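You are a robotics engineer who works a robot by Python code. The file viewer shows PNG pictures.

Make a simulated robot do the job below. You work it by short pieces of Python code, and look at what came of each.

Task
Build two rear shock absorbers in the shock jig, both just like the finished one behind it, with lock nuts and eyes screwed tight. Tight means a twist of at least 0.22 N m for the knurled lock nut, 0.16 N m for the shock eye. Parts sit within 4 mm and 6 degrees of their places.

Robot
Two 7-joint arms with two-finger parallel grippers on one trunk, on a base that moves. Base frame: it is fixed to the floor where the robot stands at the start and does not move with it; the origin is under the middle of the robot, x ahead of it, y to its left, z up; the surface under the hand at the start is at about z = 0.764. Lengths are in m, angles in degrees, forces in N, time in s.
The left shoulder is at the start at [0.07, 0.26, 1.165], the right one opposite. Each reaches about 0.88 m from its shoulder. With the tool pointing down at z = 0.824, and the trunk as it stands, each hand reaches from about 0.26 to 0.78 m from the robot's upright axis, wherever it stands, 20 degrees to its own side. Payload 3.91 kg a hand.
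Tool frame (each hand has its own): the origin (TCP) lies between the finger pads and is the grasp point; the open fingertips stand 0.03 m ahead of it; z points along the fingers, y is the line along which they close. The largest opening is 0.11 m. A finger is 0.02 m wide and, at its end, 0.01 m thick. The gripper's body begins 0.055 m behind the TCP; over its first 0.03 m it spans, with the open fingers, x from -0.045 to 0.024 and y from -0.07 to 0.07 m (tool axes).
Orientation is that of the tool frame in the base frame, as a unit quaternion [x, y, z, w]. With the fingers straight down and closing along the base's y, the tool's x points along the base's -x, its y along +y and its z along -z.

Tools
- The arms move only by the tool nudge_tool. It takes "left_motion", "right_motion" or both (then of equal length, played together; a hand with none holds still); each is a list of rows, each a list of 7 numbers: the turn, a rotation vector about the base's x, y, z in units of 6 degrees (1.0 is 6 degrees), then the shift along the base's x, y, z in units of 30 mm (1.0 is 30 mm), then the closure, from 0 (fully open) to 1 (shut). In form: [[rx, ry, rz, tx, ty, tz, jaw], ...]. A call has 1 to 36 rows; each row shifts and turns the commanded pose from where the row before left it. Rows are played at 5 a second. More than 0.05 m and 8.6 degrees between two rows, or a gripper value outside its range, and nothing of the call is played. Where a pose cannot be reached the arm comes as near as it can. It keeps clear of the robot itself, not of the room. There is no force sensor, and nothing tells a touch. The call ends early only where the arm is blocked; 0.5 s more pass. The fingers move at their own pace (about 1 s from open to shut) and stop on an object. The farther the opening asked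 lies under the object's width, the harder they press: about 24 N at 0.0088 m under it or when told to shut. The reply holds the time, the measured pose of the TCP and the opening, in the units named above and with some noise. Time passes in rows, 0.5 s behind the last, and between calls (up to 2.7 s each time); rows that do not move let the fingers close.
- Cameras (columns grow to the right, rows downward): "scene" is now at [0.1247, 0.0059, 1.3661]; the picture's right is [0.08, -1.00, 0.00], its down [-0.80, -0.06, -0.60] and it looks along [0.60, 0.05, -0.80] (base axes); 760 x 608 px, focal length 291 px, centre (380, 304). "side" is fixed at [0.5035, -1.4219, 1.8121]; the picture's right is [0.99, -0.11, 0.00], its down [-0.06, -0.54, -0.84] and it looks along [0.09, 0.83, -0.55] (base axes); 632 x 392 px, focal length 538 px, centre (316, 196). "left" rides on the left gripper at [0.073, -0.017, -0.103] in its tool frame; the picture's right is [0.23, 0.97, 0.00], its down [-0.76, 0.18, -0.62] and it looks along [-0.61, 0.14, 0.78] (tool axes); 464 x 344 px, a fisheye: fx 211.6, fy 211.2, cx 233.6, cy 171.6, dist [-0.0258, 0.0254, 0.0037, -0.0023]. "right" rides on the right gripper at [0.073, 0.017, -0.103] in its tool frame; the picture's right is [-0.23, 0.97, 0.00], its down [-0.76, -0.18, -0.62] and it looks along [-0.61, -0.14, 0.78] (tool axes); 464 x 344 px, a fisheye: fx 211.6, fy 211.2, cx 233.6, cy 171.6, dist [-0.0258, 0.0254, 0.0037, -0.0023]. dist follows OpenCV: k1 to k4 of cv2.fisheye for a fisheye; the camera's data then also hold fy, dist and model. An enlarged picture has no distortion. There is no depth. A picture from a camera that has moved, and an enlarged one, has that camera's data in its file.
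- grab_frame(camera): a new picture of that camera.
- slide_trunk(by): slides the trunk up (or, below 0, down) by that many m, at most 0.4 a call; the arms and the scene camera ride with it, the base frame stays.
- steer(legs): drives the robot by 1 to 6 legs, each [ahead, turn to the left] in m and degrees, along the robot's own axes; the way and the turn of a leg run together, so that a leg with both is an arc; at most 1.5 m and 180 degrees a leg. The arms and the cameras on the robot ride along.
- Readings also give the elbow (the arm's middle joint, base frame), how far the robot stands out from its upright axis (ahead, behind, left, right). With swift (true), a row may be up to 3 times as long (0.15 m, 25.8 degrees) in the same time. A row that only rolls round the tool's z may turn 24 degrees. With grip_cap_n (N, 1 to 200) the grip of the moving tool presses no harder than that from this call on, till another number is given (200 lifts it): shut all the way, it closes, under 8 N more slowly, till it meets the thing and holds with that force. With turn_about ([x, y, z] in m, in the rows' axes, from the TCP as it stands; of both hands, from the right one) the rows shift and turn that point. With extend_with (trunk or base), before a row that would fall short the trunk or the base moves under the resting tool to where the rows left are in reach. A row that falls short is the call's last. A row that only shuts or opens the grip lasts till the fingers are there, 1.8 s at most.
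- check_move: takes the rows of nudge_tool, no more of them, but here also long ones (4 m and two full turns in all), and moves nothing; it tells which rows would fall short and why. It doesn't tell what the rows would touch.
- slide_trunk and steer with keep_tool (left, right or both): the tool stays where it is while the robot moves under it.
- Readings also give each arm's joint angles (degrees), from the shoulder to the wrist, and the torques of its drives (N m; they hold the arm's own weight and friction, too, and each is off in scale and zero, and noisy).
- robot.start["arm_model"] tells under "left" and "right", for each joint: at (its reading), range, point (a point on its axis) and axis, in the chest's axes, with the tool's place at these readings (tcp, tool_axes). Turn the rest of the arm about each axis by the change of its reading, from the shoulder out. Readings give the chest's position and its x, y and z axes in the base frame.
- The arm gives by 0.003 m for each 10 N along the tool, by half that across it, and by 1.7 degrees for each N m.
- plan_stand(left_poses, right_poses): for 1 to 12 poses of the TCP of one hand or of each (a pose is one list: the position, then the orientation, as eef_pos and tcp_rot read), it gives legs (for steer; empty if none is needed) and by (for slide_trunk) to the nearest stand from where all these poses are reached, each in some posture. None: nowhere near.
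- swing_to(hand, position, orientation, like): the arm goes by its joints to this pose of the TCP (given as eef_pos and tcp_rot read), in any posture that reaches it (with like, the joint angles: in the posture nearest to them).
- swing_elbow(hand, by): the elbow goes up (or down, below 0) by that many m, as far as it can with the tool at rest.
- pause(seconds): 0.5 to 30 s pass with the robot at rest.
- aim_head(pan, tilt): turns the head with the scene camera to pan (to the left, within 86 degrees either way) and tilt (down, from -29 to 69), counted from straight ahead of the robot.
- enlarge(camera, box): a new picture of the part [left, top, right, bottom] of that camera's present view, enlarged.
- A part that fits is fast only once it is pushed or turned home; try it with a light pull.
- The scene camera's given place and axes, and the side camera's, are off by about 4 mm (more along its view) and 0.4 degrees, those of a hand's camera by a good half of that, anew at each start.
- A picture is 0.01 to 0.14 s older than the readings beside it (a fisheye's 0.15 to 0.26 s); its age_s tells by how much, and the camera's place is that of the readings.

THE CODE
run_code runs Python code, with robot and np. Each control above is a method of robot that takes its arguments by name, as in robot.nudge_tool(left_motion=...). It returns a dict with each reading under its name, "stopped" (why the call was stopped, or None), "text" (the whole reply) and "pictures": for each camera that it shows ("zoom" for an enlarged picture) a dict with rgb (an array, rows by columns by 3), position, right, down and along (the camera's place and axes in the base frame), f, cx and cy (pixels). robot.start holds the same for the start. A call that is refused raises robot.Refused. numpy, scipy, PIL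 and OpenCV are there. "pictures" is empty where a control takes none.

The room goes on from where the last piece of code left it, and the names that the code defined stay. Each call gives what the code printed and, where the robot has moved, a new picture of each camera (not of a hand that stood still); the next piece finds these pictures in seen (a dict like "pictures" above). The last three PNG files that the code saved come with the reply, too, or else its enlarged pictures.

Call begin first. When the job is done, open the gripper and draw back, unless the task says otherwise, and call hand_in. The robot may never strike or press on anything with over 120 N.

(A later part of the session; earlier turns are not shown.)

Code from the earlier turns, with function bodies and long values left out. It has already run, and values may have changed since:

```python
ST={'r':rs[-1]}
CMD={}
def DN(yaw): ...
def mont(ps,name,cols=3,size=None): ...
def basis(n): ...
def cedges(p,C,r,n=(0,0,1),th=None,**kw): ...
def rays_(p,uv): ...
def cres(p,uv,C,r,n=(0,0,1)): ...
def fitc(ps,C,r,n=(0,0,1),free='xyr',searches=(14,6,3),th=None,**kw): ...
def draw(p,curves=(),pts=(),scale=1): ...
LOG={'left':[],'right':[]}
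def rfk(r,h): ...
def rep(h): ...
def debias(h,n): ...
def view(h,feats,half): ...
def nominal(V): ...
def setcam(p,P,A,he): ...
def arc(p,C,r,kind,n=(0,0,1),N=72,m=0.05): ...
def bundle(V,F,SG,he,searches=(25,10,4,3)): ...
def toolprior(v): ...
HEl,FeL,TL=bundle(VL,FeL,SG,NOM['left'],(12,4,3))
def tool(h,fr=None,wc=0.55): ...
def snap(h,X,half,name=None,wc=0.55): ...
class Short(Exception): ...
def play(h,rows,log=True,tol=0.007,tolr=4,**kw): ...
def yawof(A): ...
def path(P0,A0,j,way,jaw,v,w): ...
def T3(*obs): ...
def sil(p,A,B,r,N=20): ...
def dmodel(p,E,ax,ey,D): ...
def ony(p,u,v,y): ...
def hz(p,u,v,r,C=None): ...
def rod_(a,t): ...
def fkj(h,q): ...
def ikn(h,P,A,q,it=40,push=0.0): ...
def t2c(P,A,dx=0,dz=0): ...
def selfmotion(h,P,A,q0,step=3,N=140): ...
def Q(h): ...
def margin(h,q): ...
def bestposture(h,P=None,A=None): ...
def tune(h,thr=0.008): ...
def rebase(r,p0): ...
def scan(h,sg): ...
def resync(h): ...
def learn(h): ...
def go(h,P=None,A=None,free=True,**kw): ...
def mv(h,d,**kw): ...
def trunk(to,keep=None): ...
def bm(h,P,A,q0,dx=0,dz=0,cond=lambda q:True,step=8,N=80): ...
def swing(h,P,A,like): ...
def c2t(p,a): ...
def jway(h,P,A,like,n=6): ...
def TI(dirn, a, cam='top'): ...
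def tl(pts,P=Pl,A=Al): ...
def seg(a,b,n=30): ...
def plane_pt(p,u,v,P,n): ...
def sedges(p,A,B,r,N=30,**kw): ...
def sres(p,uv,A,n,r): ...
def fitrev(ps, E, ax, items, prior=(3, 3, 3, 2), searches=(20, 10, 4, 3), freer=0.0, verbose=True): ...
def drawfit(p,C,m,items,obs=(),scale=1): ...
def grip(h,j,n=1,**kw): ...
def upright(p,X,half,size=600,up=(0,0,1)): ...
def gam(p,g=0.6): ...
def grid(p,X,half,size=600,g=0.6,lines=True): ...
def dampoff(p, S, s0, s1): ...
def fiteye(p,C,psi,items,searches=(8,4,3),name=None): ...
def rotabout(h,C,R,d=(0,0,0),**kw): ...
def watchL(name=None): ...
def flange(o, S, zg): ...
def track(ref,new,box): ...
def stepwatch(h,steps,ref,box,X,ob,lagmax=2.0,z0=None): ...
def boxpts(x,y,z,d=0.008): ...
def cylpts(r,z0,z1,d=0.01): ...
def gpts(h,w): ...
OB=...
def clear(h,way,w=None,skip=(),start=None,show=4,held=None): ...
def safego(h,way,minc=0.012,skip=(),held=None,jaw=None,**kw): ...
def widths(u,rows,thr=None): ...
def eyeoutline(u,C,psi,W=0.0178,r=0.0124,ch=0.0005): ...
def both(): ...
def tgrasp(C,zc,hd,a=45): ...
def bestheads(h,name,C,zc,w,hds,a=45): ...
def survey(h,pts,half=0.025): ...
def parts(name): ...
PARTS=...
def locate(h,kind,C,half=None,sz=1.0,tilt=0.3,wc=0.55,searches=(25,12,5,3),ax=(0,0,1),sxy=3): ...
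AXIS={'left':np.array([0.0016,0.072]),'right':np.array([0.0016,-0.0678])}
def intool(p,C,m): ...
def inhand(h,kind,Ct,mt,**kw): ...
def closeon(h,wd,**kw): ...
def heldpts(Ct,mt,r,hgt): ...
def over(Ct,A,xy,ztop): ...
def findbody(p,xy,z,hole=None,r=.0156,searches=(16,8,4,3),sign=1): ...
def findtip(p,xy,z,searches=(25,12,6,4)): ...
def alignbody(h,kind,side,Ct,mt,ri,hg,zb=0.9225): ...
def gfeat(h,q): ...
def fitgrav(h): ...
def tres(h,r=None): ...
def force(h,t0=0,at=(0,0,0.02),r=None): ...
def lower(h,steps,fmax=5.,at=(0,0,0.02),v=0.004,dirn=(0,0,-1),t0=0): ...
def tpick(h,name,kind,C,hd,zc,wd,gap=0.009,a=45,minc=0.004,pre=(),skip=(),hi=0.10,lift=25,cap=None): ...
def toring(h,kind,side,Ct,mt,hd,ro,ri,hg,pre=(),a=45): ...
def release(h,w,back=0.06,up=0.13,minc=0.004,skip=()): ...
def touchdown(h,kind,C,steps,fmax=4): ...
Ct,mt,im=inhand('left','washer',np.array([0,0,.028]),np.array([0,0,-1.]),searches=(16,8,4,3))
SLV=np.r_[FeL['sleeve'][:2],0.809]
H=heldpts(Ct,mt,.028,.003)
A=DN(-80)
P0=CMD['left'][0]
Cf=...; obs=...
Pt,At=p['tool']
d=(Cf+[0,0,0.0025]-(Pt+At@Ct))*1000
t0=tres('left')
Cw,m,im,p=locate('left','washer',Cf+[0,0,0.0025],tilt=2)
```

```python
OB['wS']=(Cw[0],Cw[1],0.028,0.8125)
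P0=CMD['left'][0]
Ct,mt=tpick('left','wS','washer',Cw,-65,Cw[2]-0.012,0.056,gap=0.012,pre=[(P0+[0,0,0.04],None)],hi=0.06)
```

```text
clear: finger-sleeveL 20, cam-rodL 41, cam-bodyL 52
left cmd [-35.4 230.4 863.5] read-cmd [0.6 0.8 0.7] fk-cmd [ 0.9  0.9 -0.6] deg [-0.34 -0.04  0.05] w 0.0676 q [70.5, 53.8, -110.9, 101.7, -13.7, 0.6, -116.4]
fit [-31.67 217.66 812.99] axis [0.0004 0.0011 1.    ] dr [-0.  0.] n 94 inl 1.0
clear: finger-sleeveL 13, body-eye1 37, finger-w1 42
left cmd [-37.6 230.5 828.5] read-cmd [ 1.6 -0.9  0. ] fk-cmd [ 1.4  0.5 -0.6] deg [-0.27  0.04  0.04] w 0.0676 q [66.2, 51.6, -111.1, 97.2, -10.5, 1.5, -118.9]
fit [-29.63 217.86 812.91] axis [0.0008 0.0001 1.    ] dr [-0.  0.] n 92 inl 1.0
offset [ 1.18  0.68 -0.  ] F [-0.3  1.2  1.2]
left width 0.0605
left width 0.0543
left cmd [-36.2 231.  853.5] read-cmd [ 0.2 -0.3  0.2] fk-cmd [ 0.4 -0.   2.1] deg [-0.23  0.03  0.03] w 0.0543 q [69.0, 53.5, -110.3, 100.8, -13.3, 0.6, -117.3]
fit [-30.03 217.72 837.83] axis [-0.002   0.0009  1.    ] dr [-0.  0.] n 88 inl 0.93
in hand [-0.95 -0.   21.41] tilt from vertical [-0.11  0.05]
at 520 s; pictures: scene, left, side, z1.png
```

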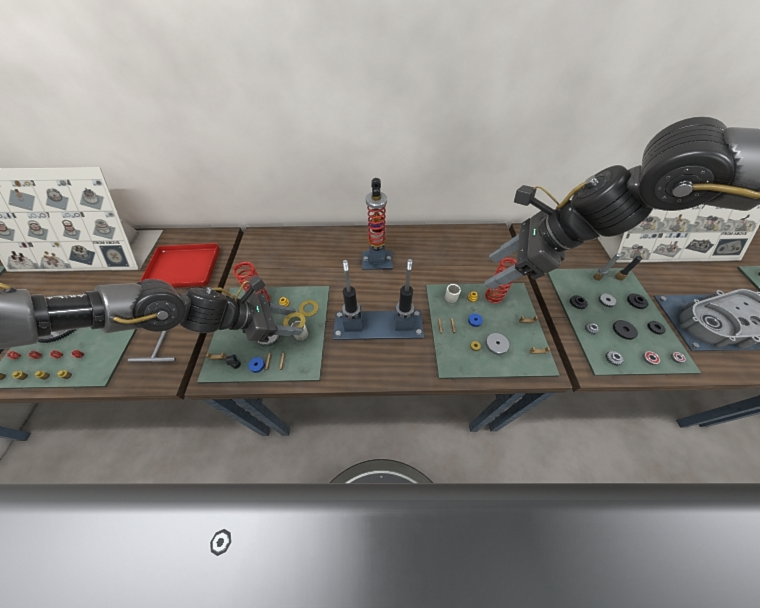

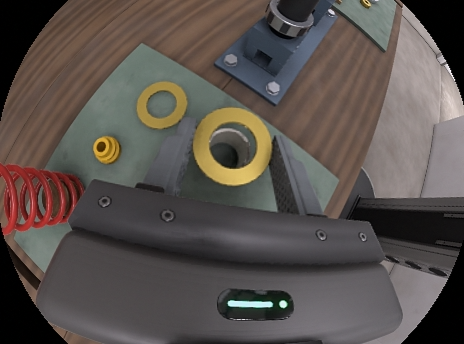

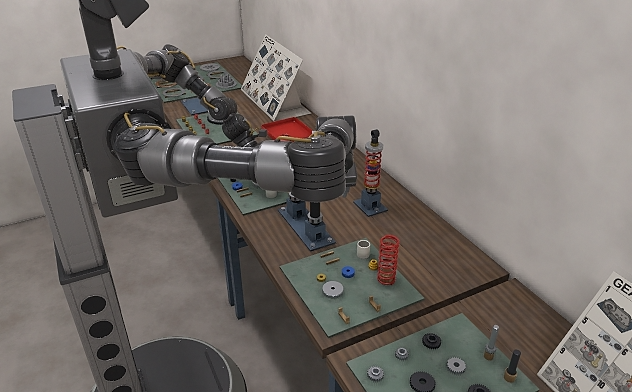

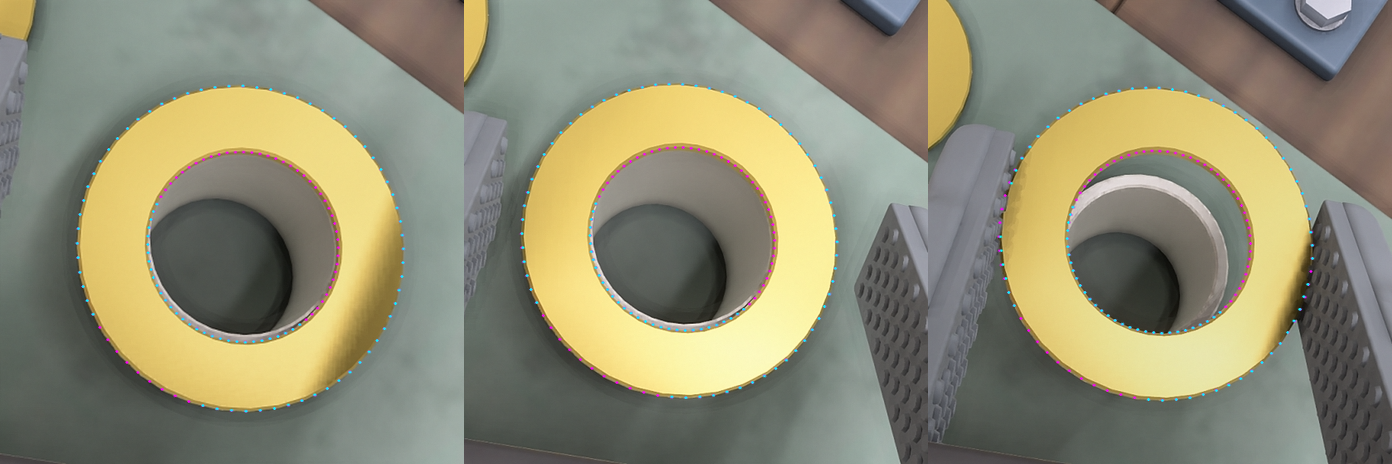

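```python
OBSR=((-0.02,-0.225,0.93),TI(90,45,'low')); OBSL=((-0.02,0.23,0.93),TI(-90,45,'low'))
safego('right',[((-0.05,-0.25,1.04),DN(0)),((-0.03,-0.24,1.0),TI(90,20,'low')),OBSR],jaw=0.0)
P,A=CMD['left']
Ct,mt,d=toring('left','washer','right',Ct,mt,-38,.028,.0163,.0025,pre=[(P+[-0.01,0,0.13],None),((-0.06,0.13,1.09),TI(-55,45))])
XO=np.r_[AXIS['right'],0.925]; o=snap('right',XO,0.04); mont([grid(o,XO,0.035,464)],'z2.png')
```

```text
clear: body-springR 60, finger-springR 73, cam-springR 94
right cmd [ -20. -225.  930.] read-cmd [-1.8 -0.5 -0.7] fk-cmd [-2.1 -0.6  0.4] deg [-0.2   0.28  0.36] w 0.1096 q [76.0, 48.5, -96.6, 91.3, -42.9, 24.3, 44.8]
clear: finger-sleeveL 17, finger-rodR 21, held-rodR 22
left cmd [  -9.8  -58.9 1063.3] read-cmd [-0.7 -0.4  1. ] fk-cmd [-2.   0.7  0.4] deg [-0.12 -0.28  0.09] w 0.0543 q [99.0, 8.3, -102.9, 111.0, -54.4, -36.3, -31.2]
clear: finger-bodyR 11, finger-rodR 22, body-rodR 32
left cmd [ -9.8 -58.9 950.3] read-cmd [0.9 0.7 0.7] fk-cmd [-0.5  0.3  1.1] deg [-0.12 -0.28  0.09] w 0.0543 q [86.1, 8.4, -110.7, 104.1, -38.2, -44.7, -47.6]
fit [  2.13 -67.44 934.66] axis [-0.0112 -0.0048  0.9999] dr [-0.  0.] n 83 inl 0.92
body [  0.92 -65.63 922.5 ] res 0.032 n 39
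in hand [-1.12  0.   21.6 ] tilt [-0.64 -0.27] move by [-1.24  1.8  -9.66]
fit [  1.3  -66.03 928.2 ] axis [-0.0163 -0.0036  0.9999] dr [-0.  0.] n 85 inl 0.91
body [  1.01 -65.73 922.5 ] res 0.036 n 44
in hand [-1.15  0.02 21.62] tilt [-0.93 -0.2 ] move by [-0.33  0.29 -3.2 ]
at 537 s; pictures: scene, right, left, side, z1.png, z2.png
```

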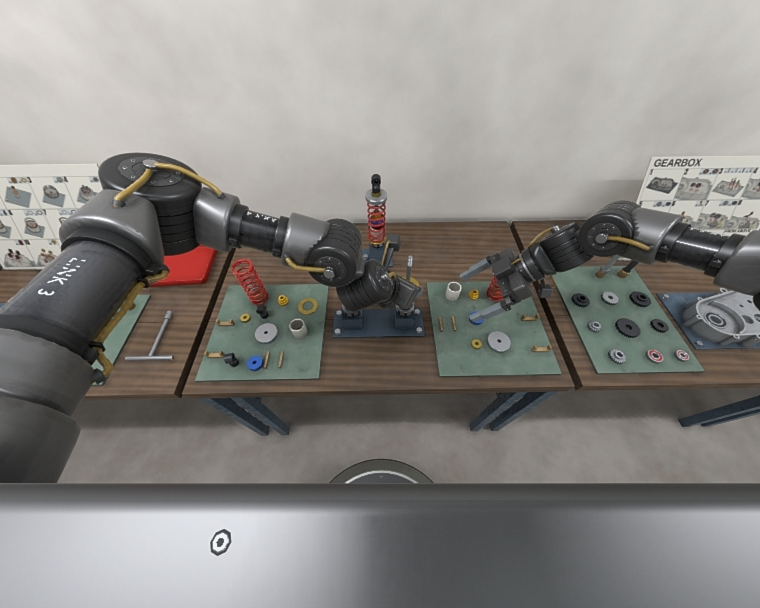

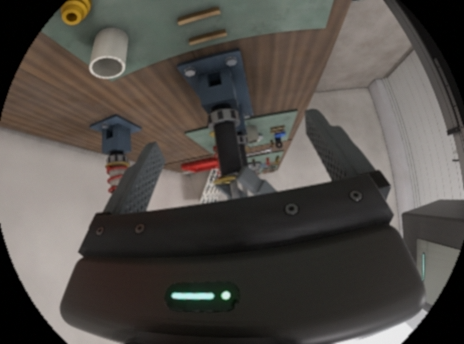

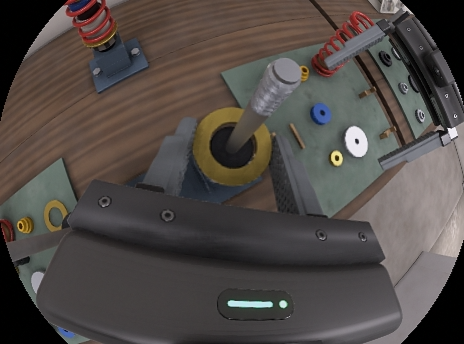

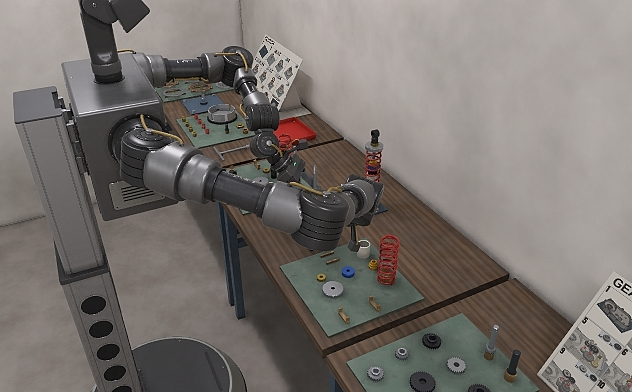

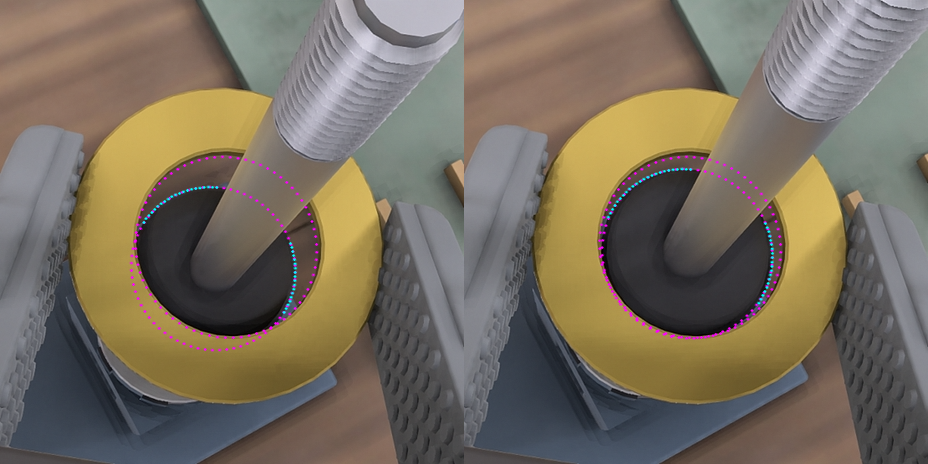

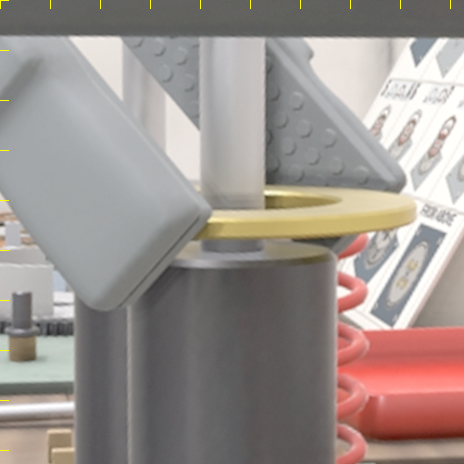

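```python
def slide(h,ob,side,steps,fmax=5,dz=-0.021,half=0.04,t0=0):
    ims=[]
    for grp in steps:
        hit=lower(h,grp,fmax=fmax,v=0.005,t0=t0); X=np.r_[AXIS[side],CMD[h][0][2]+dz]
        if ob: ims.append(grid(snap(ob,X,half*1.15),X,half,400))
        if hit: break
    if ims: mont(ims,'z1.png',4)
    return hit
z0=CMD['left'][0][2]
hit=slide('left','right','right',[[(-0.3,0.25,-2),2,2,3],[5,10],[15,15],[15]]); print(hit,(z0-CMD['left'][0][2])*1000)
```

```text
z 942.2 F [-1.1  2.3  3.5] dz_fk 1.8
z 940.2 F [ 1.4 -0.7 -0.2] dz_fk 1.2
z 938.2 F [-0.1  1.3  2. ] dz_fk 0.3
z 935.2 F [0.5 1.  1.7] dz_fk 0.6
z 930.2 F [-1.   2.4  3.5] dz_fk 0.3
z 920.2 F [-1.1  2.2  3.1] dz_fk -0.4
z 905.2 F [-1.   2.1  3. ] dz_fk 1.1
z 890.2 F [0.4 0.9 2. ] dz_fk 0.0
z 875.2 F [0.7 1.2 2.2] dz_fk 0.3
False 68.99999999999973
at 544 s; pictures: scene, left, side, z1.png
```

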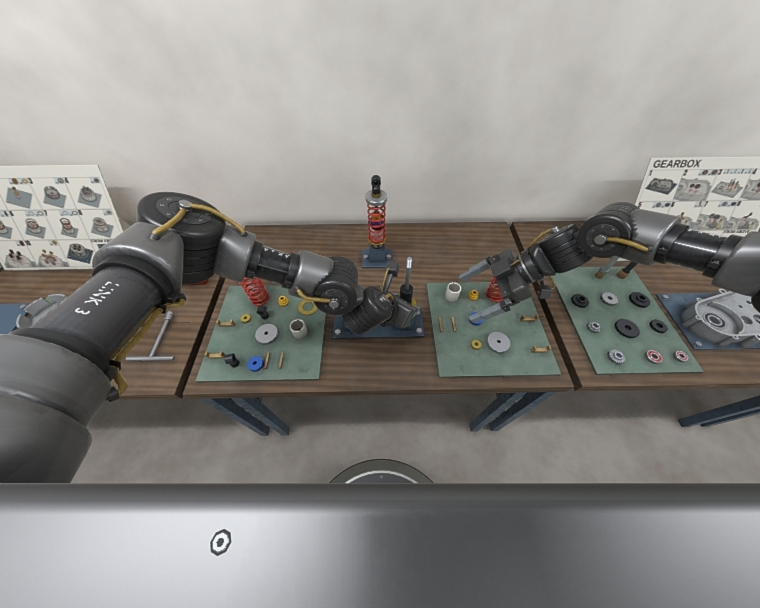

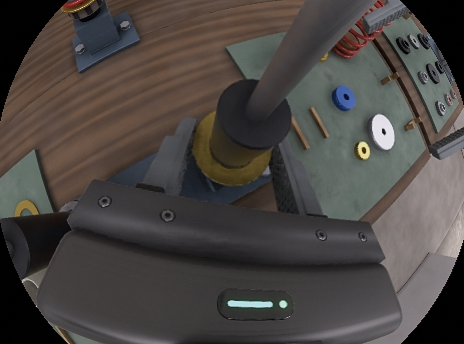

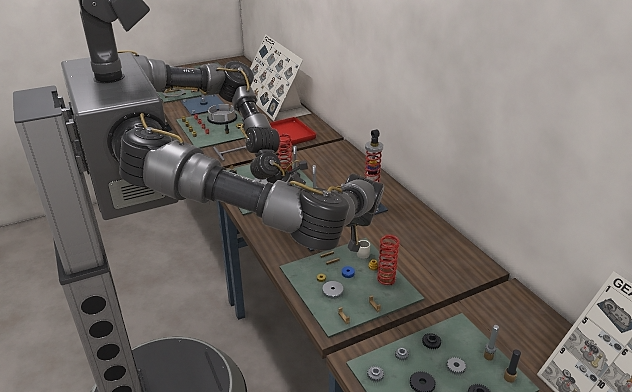

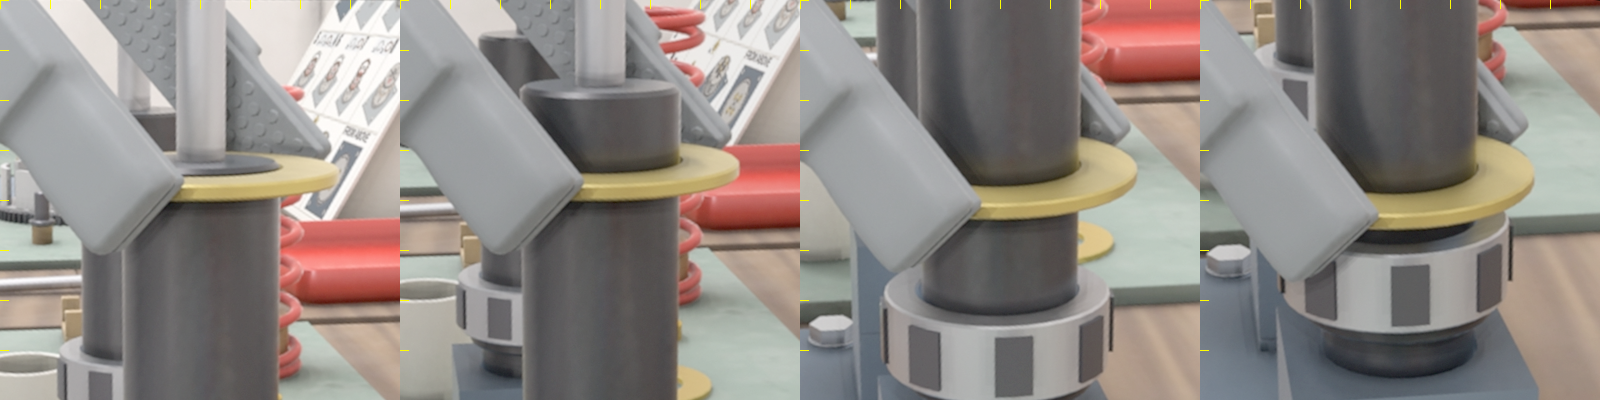

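```python
hit=lower('left',[3,2,1.5,1,1,1],fmax=5.5); print(hit,(z0-CMD['left'][0][2])*1000)
X=np.r_[AXIS['right'],0.85]; o1=snap('right',X,0.045)
OB['washR']=(0.0016,-0.068,0.028,0.853)
release('left',0.072)
o2=snap('right',X,0.045); mont([grid(o1,X,0.04,450),grid(o2,X,0.04,450)],'z2.png')
C=np.r_[FeL['w1'][:2],0.770]
for yw in (-120,-100,-80,-60,-40,-20,0,20): 
    print(yw,end=' '); clear('left',[(np.r_[C[:2],0.797],DN(yw))],w=0.068,start=(np.r_[C[:2],0.87],DN(yw)),skip=('w1','table'))
```

```text
z 872.2 F [0.2 2.2 2.8] dz_fk 0.1
z 870.2 F [0.4 1.8 2.9] dz_fk 0.2
z 868.7 F [2.2 0.7 2.7] dz_fk 1.0
z 867.7 F [1.5 1.8 5.7] dz_fk 1.1
True 76.49999999999967
left width 0.0664
left width 0.0722
clear: finger-washR 7, finger-ringR 12, finger-sockR 18
left cmd [ -44.7  -30.6 1090.1] read-cmd [ 1.3 -1.2  0.4] fk-cmd [ 0.3 -0.8 -0.6] deg [0.17 0.02 0.12] w 0.0722 q [104.9, 10.2, -102.9, 121.2, -59.5, -35.6, -20.4]
-120 clear: finger-sleeveL 21, cam-bodyL 26, cam-rodL 37, body-sleeveL 42
-100 clear: finger-sleeveL 19, cam-bodyL 42, body-sleeveL 42, cam-rodL 53
-80 clear: finger-sleeveL 18, body-sleeveL 42, finger-bumpL 46, body-bumpL 64
-60 clear: finger-sleeveL 28, finger-bumpL 32, body-sleeveL 43, body-sockL 53
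-40 clear: finger-bumpL 17, finger-sleeveL 43, body-sleeveL 46, body-sockL 47
-20 clear: finger-bumpL 14, body-sleeveL 49, body-sockL 50, body-springL 50
0 clear: finger-bumpL 13, body-sockL 47, body-ringL 48, body-springL 48
20 clear: finger-bumpL 22, body-sleeveL 47, finger-sleeveL 49, body-eye1 51
at 551 s; pictures: scene, left, side, z2.png
```

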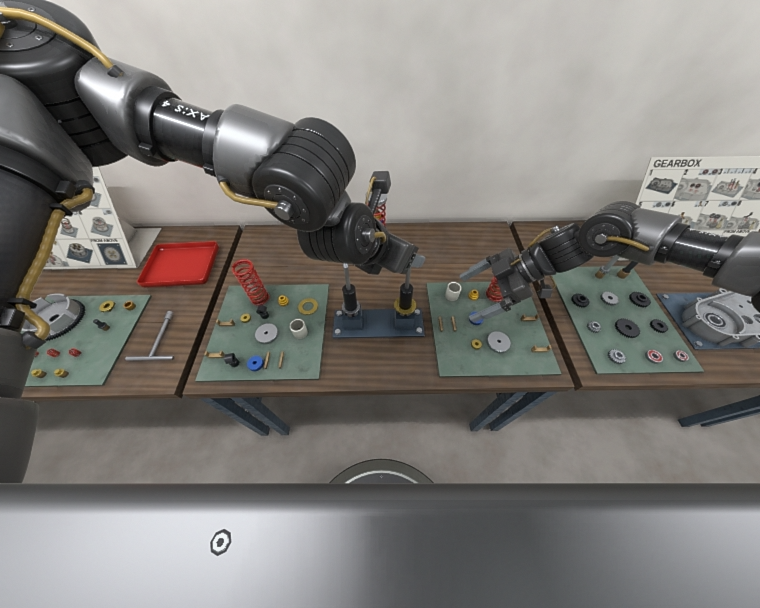

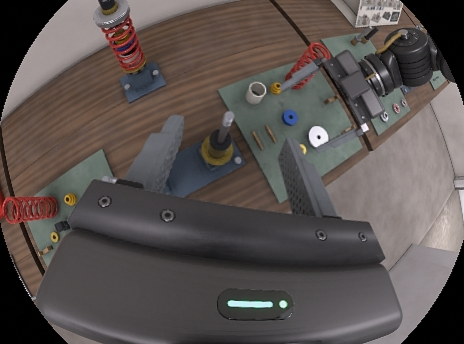

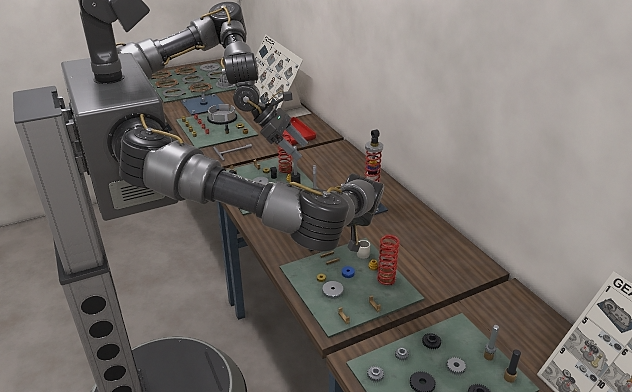

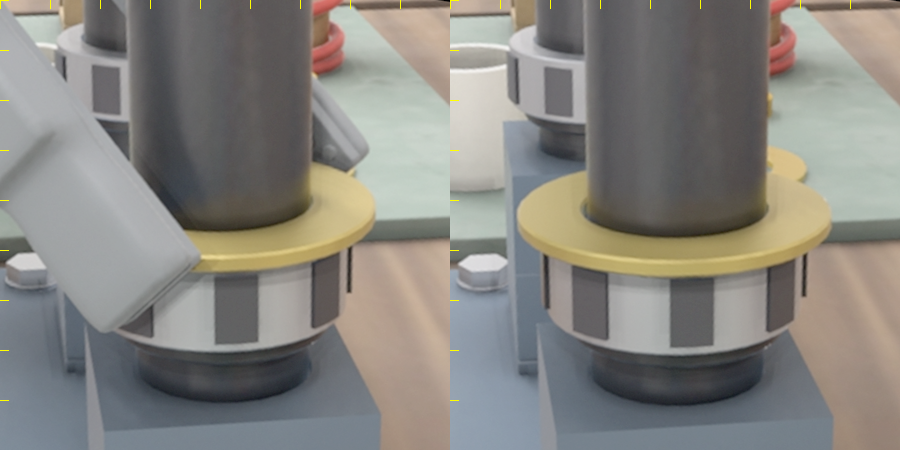

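```python
A=DN(-60); grip('left',1-0.068/0.11)
safego('left',[((-0.05,0.12,1.09),TI(-55,40)),((0.03,0.20,1.0),A),(np.r_[C[:2],0.88],A),(np.r_[C[:2],0.83],A)])
Cf,m,im,p=locate('left','washer',C)
safego('left',[(np.r_[Cf[:2],Cf[2]+0.034],A)],minc=0.003,skip=('w1',),v=0.012)
Cf,m,im2,p=locate('left','washer',Cf); zt=intool(p,Cf,m)[0]; print(zt*1000)
def touchdown(h,kind,C,steps,fmax=3,zstop=0.0280):
    t0=tres(h)
    for s in steps:
        mv(h,(0,0,-s),v=0.002,quiet=True,settle=1); F=force(h,t0,(0,0,.03)); Cf,m,im,p=locate(h,kind,C,searches=(10,5,3),wc=1.0,sz=3); zt=intool(p,Cf,m)[0]
        print('   z %.1f F %s tool %s'%(CMD[h][0][2]*1000,F.round(1),(zt*1000).round(2)))
        if zt[2]<zstop or (F[2]>fmax and zt[2]<zstop+0.0007) or F[2]>8: LOG[h][-1]['contact']=True; return True,Cf,zt
    return False,Cf,zt
hit,Cf,zt=touchdown('left','washer',Cf,[zt[2]*1000-30.5,1,1,0.8,0.8,0.8,0.8])
mont([im,im2],'z1.png')
```

```text
left width 0.0685
clear: finger-w1 29, finger-sleeveL 30, finger-table 32
left cmd [ 57.6 205.9 830. ] read-cmd [ 0.6 -0.6  1.6] fk-cmd [ 1.8 -0.2  1.7] deg [-0.09  0.07 -0.37] w 0.0685 q [85.4, 14.7, -123.9, 65.2, -55.8, 9.8, -94.4]
fit [ 57.06 206.68 770.7 ] axis [-0.0018 -0.0044  1.    ] dr [0. 0.] n 82 inl 1.0
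clear: finger-table 7, finger-sleeveL 27, finger-bumpL 31
left cmd [ 57.1 206.7 804.7] read-cmd [ 0.2  0.3 -2. ] fk-cmd [ 1.7  0.7 -0.5] deg [-0.09  0.07 -0.37] w 0.0685 q [82.3, 13.6, -124.8, 61.4, -53.7, 9.8, -96.0]
fit [ 57.52 206.31 769.51] axis [-0.0022 -0.0041  1.    ] dr [-0.  0.] n 82 inl 1.0
[ 0.6209 -0.11   34.1993]
fit [ 57.22 206.18 769.45] axis [-0.0013 -0.0053  1.    ] dr [-0.  0.] n 81 inl 1.0
   z 800.8 F [-0.2  0.2  0.9] tool [ 0.51  0.08 31.39]
fit [ 58.09 206.19 769.42] axis [-0.0009 -0.0047  1.    ] dr [-0.  0.] n 82 inl 1.0
   z 799.8 F [-0.1  0.1  0.8] tool [ 0.9  -0.69 30.42]
fit [ 57.67 205.34 769.73] axis [-0.0008 -0.0047  1.    ] dr [-0.  0.] n 81 inl 1.0
   z 798.8 F [ 0.9  0.1 -1.4] tool [ 1.45  0.09 29.11]
fit [ 57.21 205.42 769.51] axis [-0.0012 -0.0049  1.    ] dr [-0.  0.] n 81 inl 1.0
   z 798.0 F [-0.1 -0.   1. ] tool [ 1.14  0.5  28.53]
fit [ 57.15 205.56 769.58] axis [-0.0015 -0.0043  1.    ] dr [-0.  0.] n 80 inl 1.0
   z 797.2 F [0.2 0.1 1. ] tool [ 1.    0.48 27.66]
at 562 s; pictures: scene, left, side, z1.png
```

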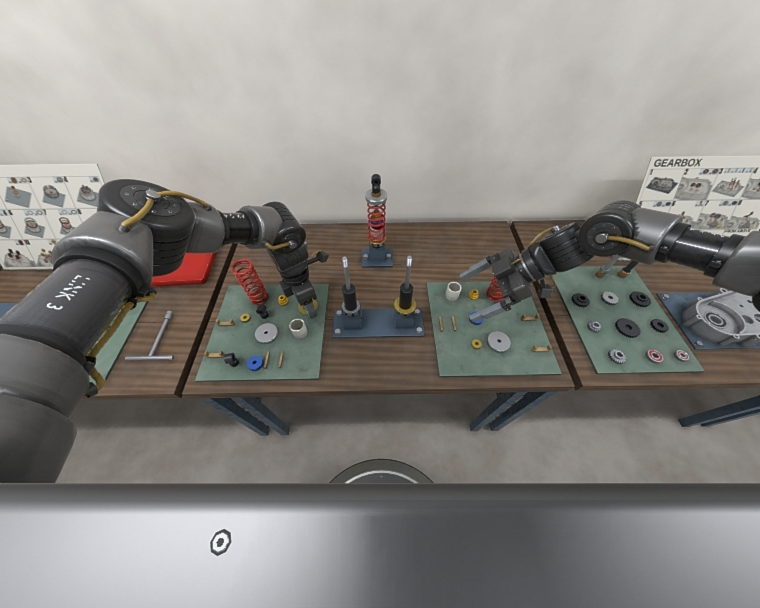

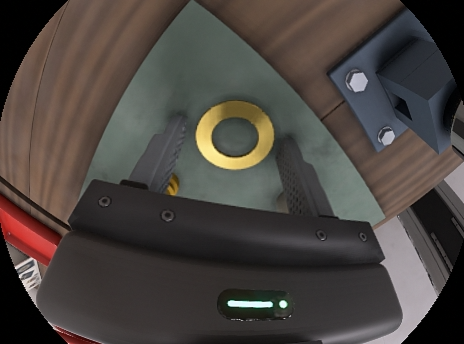

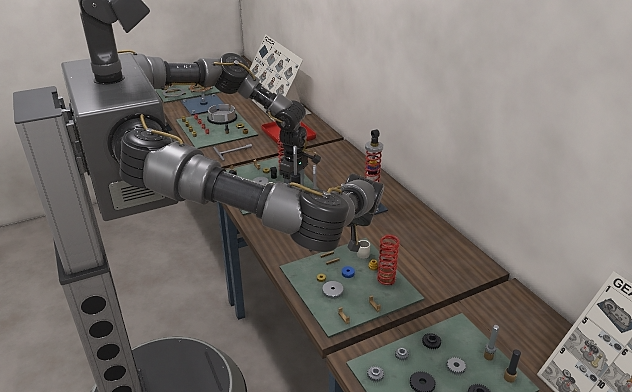

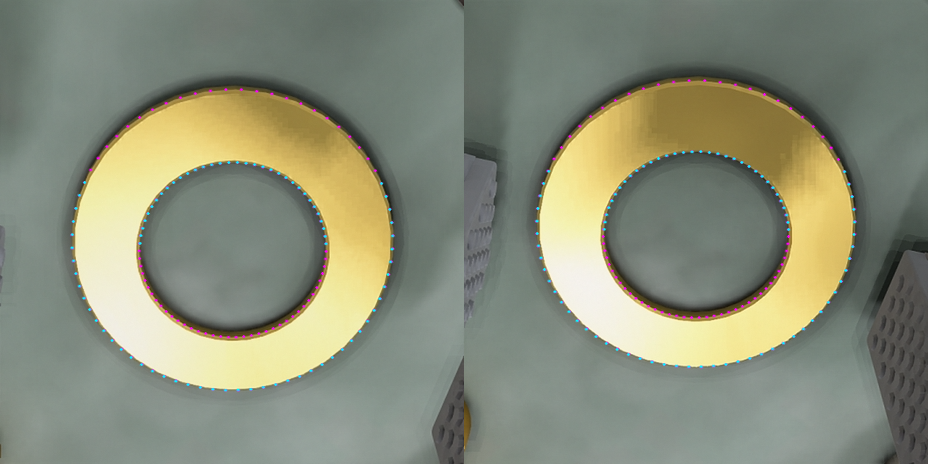

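```python
closeon('left',0.056)
mv('left',(0,0,20),v=0.006); OB.pop('w1')
Ct,mt,im=inhand('left','washer',np.array([0.001,0,.028]),np.array([0,0,-1.]),searches=(16,8,4,3))
assert ST['r']['left_grip_width']>0.052 and abs(Ct[2]-0.028)<0.002
H=heldpts(Ct,mt,.028,.003); A=DN(-80); P0=CMD['left'][0]
safego('left',[(np.r_[P0[:2],0.875],None),(over(Ct,A,SLV[:2],0.85),A)],held=H)
p=snap('left',SLV,0.03)
Cf,m,obs=fitrev(p,SLV+[0,.001,0],(0,0,1),[('circ',0,.0192,'far',-1),('circ',0,.0163,'near',1),('sil',-.035,-.003,.0192,-1),('circ',-.041,.0192,'near',-1)],prior=(2,2,1,.3),searches=(12,6,3))
im2=drawfit(p,Cf,m,PARTS['sleeve'],obs)
Pt,At=p['tool']; d=(Cf+[0,0,0.0025]-(Pt+At@Ct))*1000; print(d); assert np.linalg.norm(d[:2])<4
mv('left',d+[0,0,2.5],v=0.01); t0=tres('left')
hit=lower('left',[1,1,0.7,0.7],fmax=3,t0=t0,at=(0,0,.03),v=0.002)
grip('left',1-0.060/0.11); grip('left',1-0.068/0.11)
mv('left',(0,0,15),v=0.006)
Cw,m,im3,p=locate('left','washer',Cf+[0,0,0.0025],tilt=2); mont([im,im2,im3],'z1.png')
```

```text
left width 0.0612
left width 0.0546
left cmd [ 57.1 206.7 817.2] read-cmd [0.5 0.6 0.6] fk-cmd [1.3 1.8 0.8] deg [ 0.01 -0.01 -0.23] w 0.0546 q [83.9, 14.5, -124.2, 63.8, -54.9, 9.4, -95.1]
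fit [ 57.72 206.43 789.94] axis [-0.0032 -0.0082  1.    ] dr [0. 0.] n 77 inl 0.97
in hand [ 0.73 -0.11 27.55] tilt from vertical [-0.18 -0.47]
clear: held-table 18, finger-table 19, finger-sleeveL 30
left cmd [-29.6 216.3 877.5] read-cmd [1.2 0.6 1.3] fk-cmd [0.9 0.5 0.3] deg [ 0.07 -0.09 -0.23] w 0.0546 q [93.7, 24.6, -125.0, 96.8, -56.4, -0.5, -98.2]
fit [-28.46 216.13 808.56] axis [ 0.0004 -0.0026  1.    ] dr [ 0.  0. -0. -0.] n 122 inl 0.98
[  0.3283   0.2073 -39.5541]
left cmd [-29.2 216.5 840.6] read-cmd [-0.2  1.   0.1] fk-cmd [ 0.5  0.4 -0.6] deg [ 0.07 -0.08 -0.22] w 0.0546 q [89.2, 23.4, -126.0, 92.5, -53.8, -2.3, -100.6]
z 839.6 F [-0.1  0.3  1.6] dz_fk 0.4
z 838.6 F [-0.6  0.6  3.6] dz_fk 1.4
left width 0.0604
left width 0.0683
left cmd [-29.2 216.5 853.6] read-cmd [-0.7  0.1 -0.1] fk-cmd [-0.1 -0.   0.7] deg [ 0.07 -0.08 -0.06] w 0.0683 q [90.7, 23.9, -125.4, 94.1, -55.0, -1.8, -99.7]
fit [-29.22 216.26 811.94] axis [ 0.0019 -0.0024  1.    ] dr [0. 0.] n 82 inl 1.0
at 572 s; pictures: scene, left, side, z1.png
```

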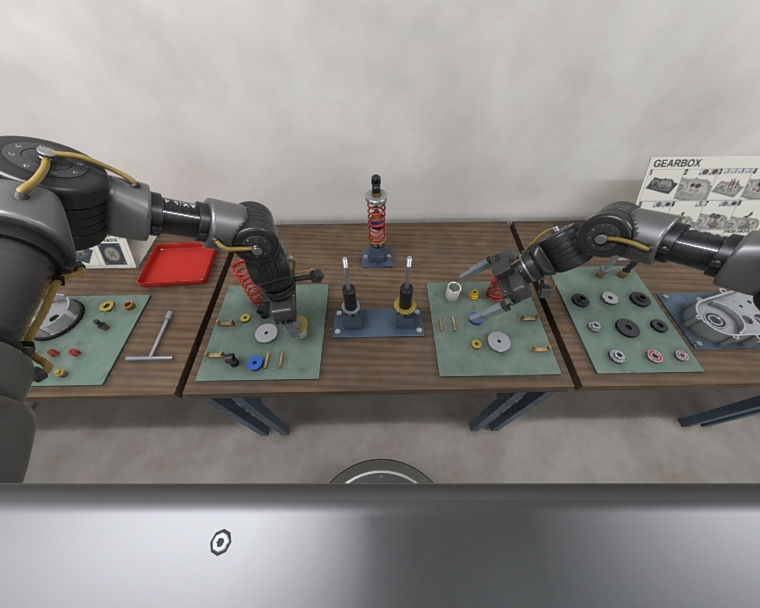

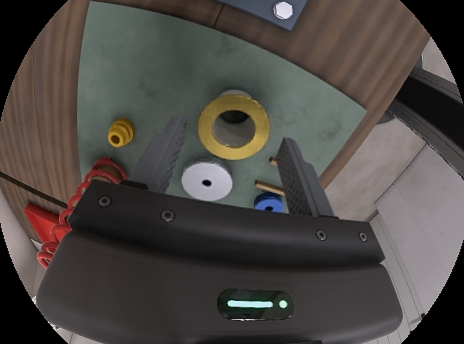

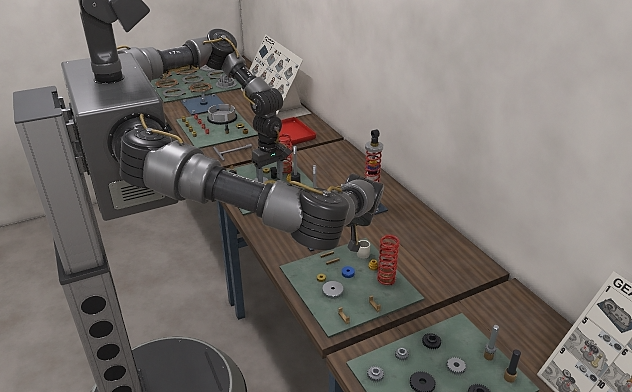

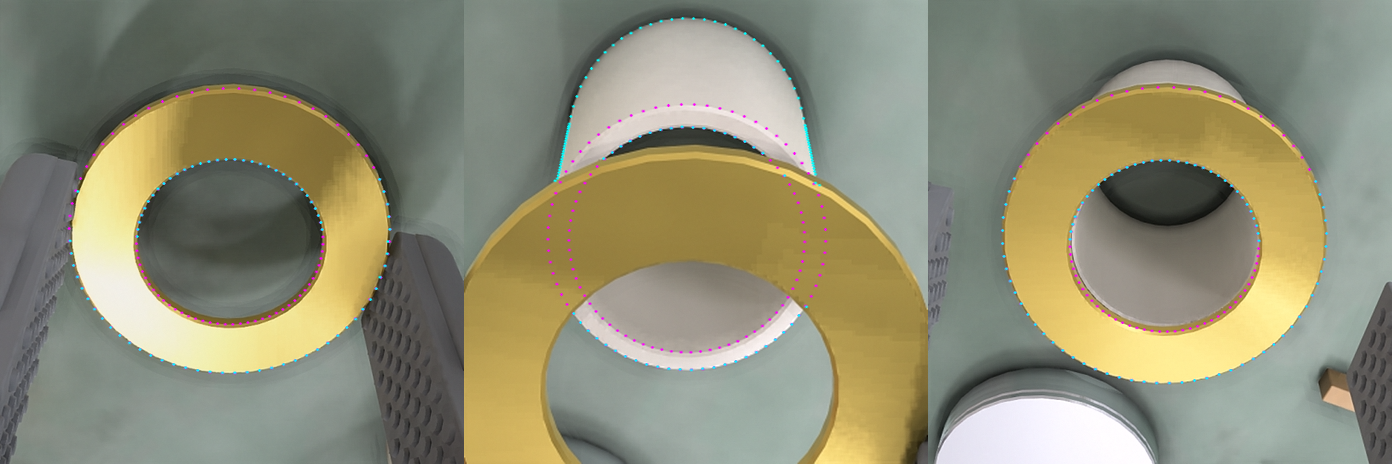

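```python
OB['wS']=(Cw[0],Cw[1],0.028,0.8125)
P0=CMD['left'][0]
Ct,mt=tpick('left','wS','washer',Cw,-65,Cw[2]-0.012,0.056,gap=0.012,pre=[(P0+[0,0,0.04],None)],hi=0.06)
import shutil; shutil.copy('z1.png','z2.png')
OBSR2=((-0.10,-0.12,0.93),TI(65,45,'low'))
safego('right',[((-0.09,-0.2,0.93),TI(75,45,'low')),OBSR2])
P,A=CMD['left']
Ct,mt,d=toring('left','washer','left',Ct,mt,-68,.028,.0163,.0025,pre=[(P+[0,0,0.13],None),((-0.03,0.17,1.07),None)])
```

```text
clear: finger-sleeveL 20, cam-rodL 41, cam-bodyL 52
left cmd [-35.2 229.1 863.2] read-cmd [ 0.3  0.6 -0.7] fk-cmd [ 0.7  1.4 -1.4] deg [-0.06  0.35 -0.11] w 0.0683 q [73.9, 53.6, -114.9, 102.8, -12.3, 0.3, -114.6]
fit [-28.4  215.1  811.43] axis [0.0013 0.0003 1.    ] dr [-0.  0.] n 94 inl 1.0
clear: finger-sleeveL 14, body-eye1 36, finger-eye1 50
left cmd [-34.4 227.9 828.2] read-cmd [1.1 1.6 2. ] fk-cmd [0.7 1.3 0.3] deg [-0.06  0.35 -0.11] w 0.0683 q [69.6, 51.2, -114.9, 98.0, -9.2, 1.4, -116.9]
fit [-27.96 215.96 812.19] axis [ 0.0013 -0.      1.    ] dr [0. 0.] n 92 inl 1.0
offset [-0.12  0.05 -0.96] F [-0.5  1.6  1.4]
left width 0.0615
left width 0.0546
left cmd [-34.3 228.  853.4] read-cmd [-0.6 -0.4  0. ] fk-cmd [-0.2 -0.1 -0.2] deg [-0.15 -0.24  0.04] w 0.0546 q [72.1, 53.0, -114.1, 101.8, -11.5, 0.0, -115.8]
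fit [-28.72 215.48 836.75] axis [-0.0017  0.0032  1.    ] dr [-0.  0.] n 92 inl 0.93
in hand [-2.19 -0.01 21.42] tilt from vertical [-0.1   0.19]
clear: finger-bodyR 46, finger-rodR 57, body-springR 60
right cmd [-100. -120.  930.] read-cmd [-0.6 -0.2  0.5] fk-cmd [-1.2 -0.4  0.4] deg [-0.06  0.04  0.15] w 0.1096 q [65.0, 47.4, -91.9, 122.6, -32.3, -22.7, 76.5]
clear: finger-sleeveL 17, held-rodL 21, finger-rodL 24
left cmd [  -3.5   84.6 1064.2] read-cmd [1.1 0.7 1.1] fk-cmd [0.6 0.7 0.9] deg [-0.09 -0.03  0.31] w 0.0546 q [95.6, 39.1, -104.7, 113.0, -33.1, -4.8, -85.6]
clear: finger-bodyL 11, finger-rodL 22, body-rodL 31
left cmd [ -3.5  84.6 951.2] read-cmd [ 0.5 -0.2 -0.4] fk-cmd [ 0.3  0.2 -0.2] deg [0.09 0.01 0.37] w 0.0546 q [81.4, 37.2, -107.4, 105.6, -24.1, -9.2, -98.6]
fit [  1.94  71.95 934.23] axis [0.001  0.0055 1.    ] dr [-0.  0.] n 83 inl 0.94
body [  1.94  73.05 922.5 ] res 0.017 n 43
in hand [-2.24 -0.02 21.45] tilt [0.06 0.31] move by [ 0.01  1.11 -9.23]
fit [  1.75  73.45 928.89] axis [0.0026 0.0096 1.    ] dr [-0.  0.] n 84 inl 0.93
body [  0.86  72.25 922.5 ] res 0.022 n 28
in hand [-2.28 -0.03 21.47] tilt [0.15 0.55] move by [-0.88 -1.18 -3.89]
fit [  1.73  72.05 928.39] axis [0.0007 0.0099 1.    ] dr [-0.  0.] n 85 inl 0.92
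body [  1.59  71.77 922.5 ] res 0.045 n 51
in hand [-2.3  -0.01 21.51] tilt [0.04 0.57] move by [-0.14 -0.25 -3.39]
at 590 s; pictures: scene, right, left, side, z2.png, z1.png
```

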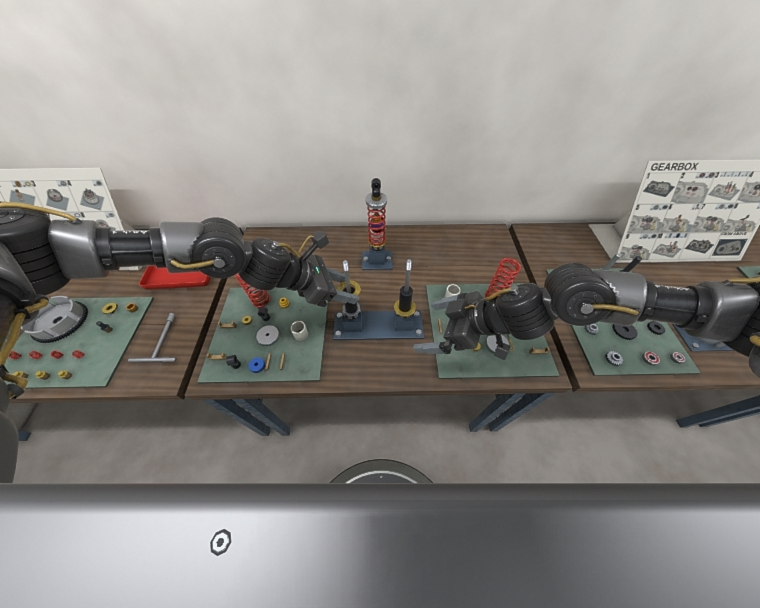

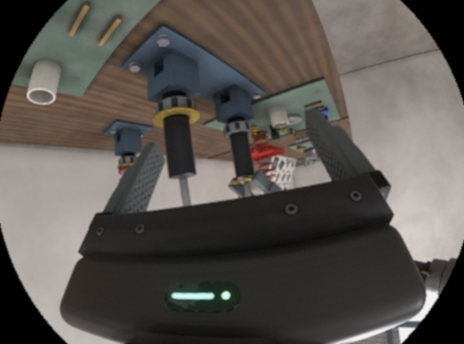

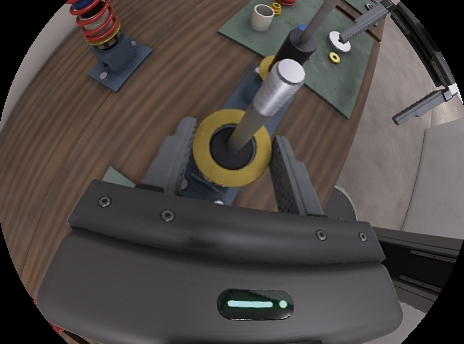

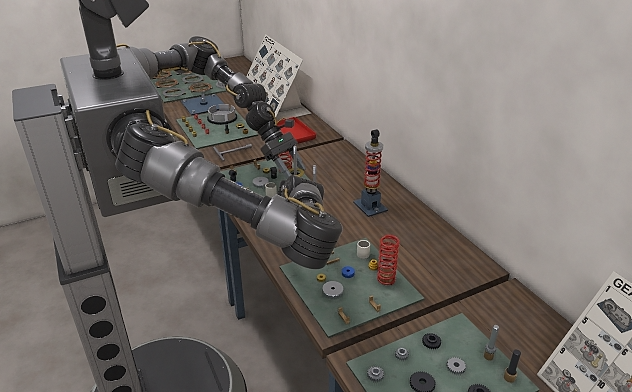

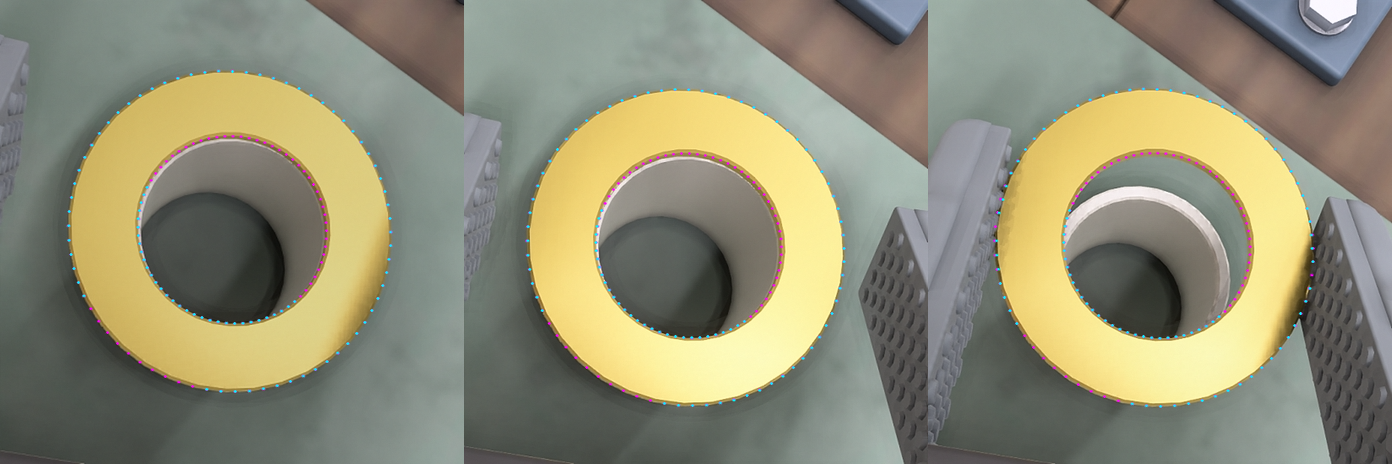

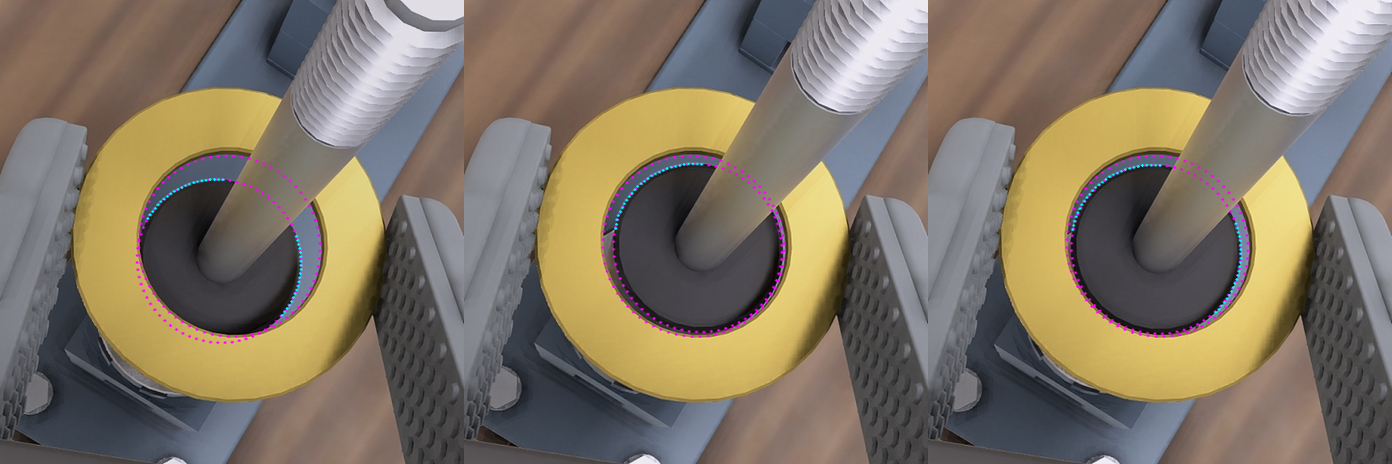

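```python
z0=CMD['left'][0][2]
hit=slide('left','right','left',[[(-0.1,-0.15,-2),2,2,3],[5,10],[15,15],[15]]); print(hit,(z0-CMD['left'][0][2])*1000)
if not hit:
    hit=lower('left',[3,2,1.5,1,1,1],fmax=5.5); print(hit,(z0-CMD['left'][0][2])*1000)
    if z0-CMD['left'][0][2]>0.073:
        X=np.r_[AXIS['left'],0.85]; o1=snap('right',X,0.045)
        OB['washL']=(0.0016,0.072,0.028,0.853)
        release('left',0.072,up=0.02)
        o2=snap('right',X,0.045); mont([grid(o1,X,0.04,450),grid(o2,X,0.04,450)],'z2.png')
```

```text
z 943.4 F [-0.2  1.5  0. ] dz_fk -0.0
z 941.4 F [-0.2  1.7  0.4] dz_fk 0.7
z 939.4 F [ 0.3  0.4 -0.8] dz_fk 0.3
z 936.4 F [ 0.6  0.8 -0.4] dz_fk 0.6
z 931.4 F [0.5 1.5 0.4] dz_fk 0.6
z 921.4 F [-0.2  1.5  0.2] dz_fk -0.7
z 906.4 F [-0.6  1.9  0.7] dz_fk -0.4
z 891.4 F [-0.4  2.4  1. ] dz_fk 0.4
z 876.4 F [-0.4  2.2  0.7] dz_fk 0.3
False 68.99999999999973
z 873.4 F [0.3 1.4 0.7] dz_fk 0.6
z 871.4 F [-0.3  2.3  1.8] dz_fk 0.2
z 869.9 F [-0.8  2.6  1.5] dz_fk 0.9
z 868.9 F [0.3 1.8 1.8] dz_fk 0.8
z 867.9 F [1.  1.1 0.8] dz_fk 1.5
z 866.9 F [1.  1.7 3.6] dz_fk 2.1
False 78.49999999999969
left width 0.0657
left width 0.0716
clear: finger-washL 7, finger-ringL 12, cam-rodL 16
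left cmd [-20.2 123.9 979.4] read-cmd [0.9 1.7 1. ] fk-cmd [1.1 2.  0.7] deg [-0.02 -0.1   0.32] w 0.0716 q [83.5, 44.9, -105.1, 112.1, -27.7, -7.8, -98.7]
at 603 s; pictures: scene, left, side, z1.png, z2.png
```

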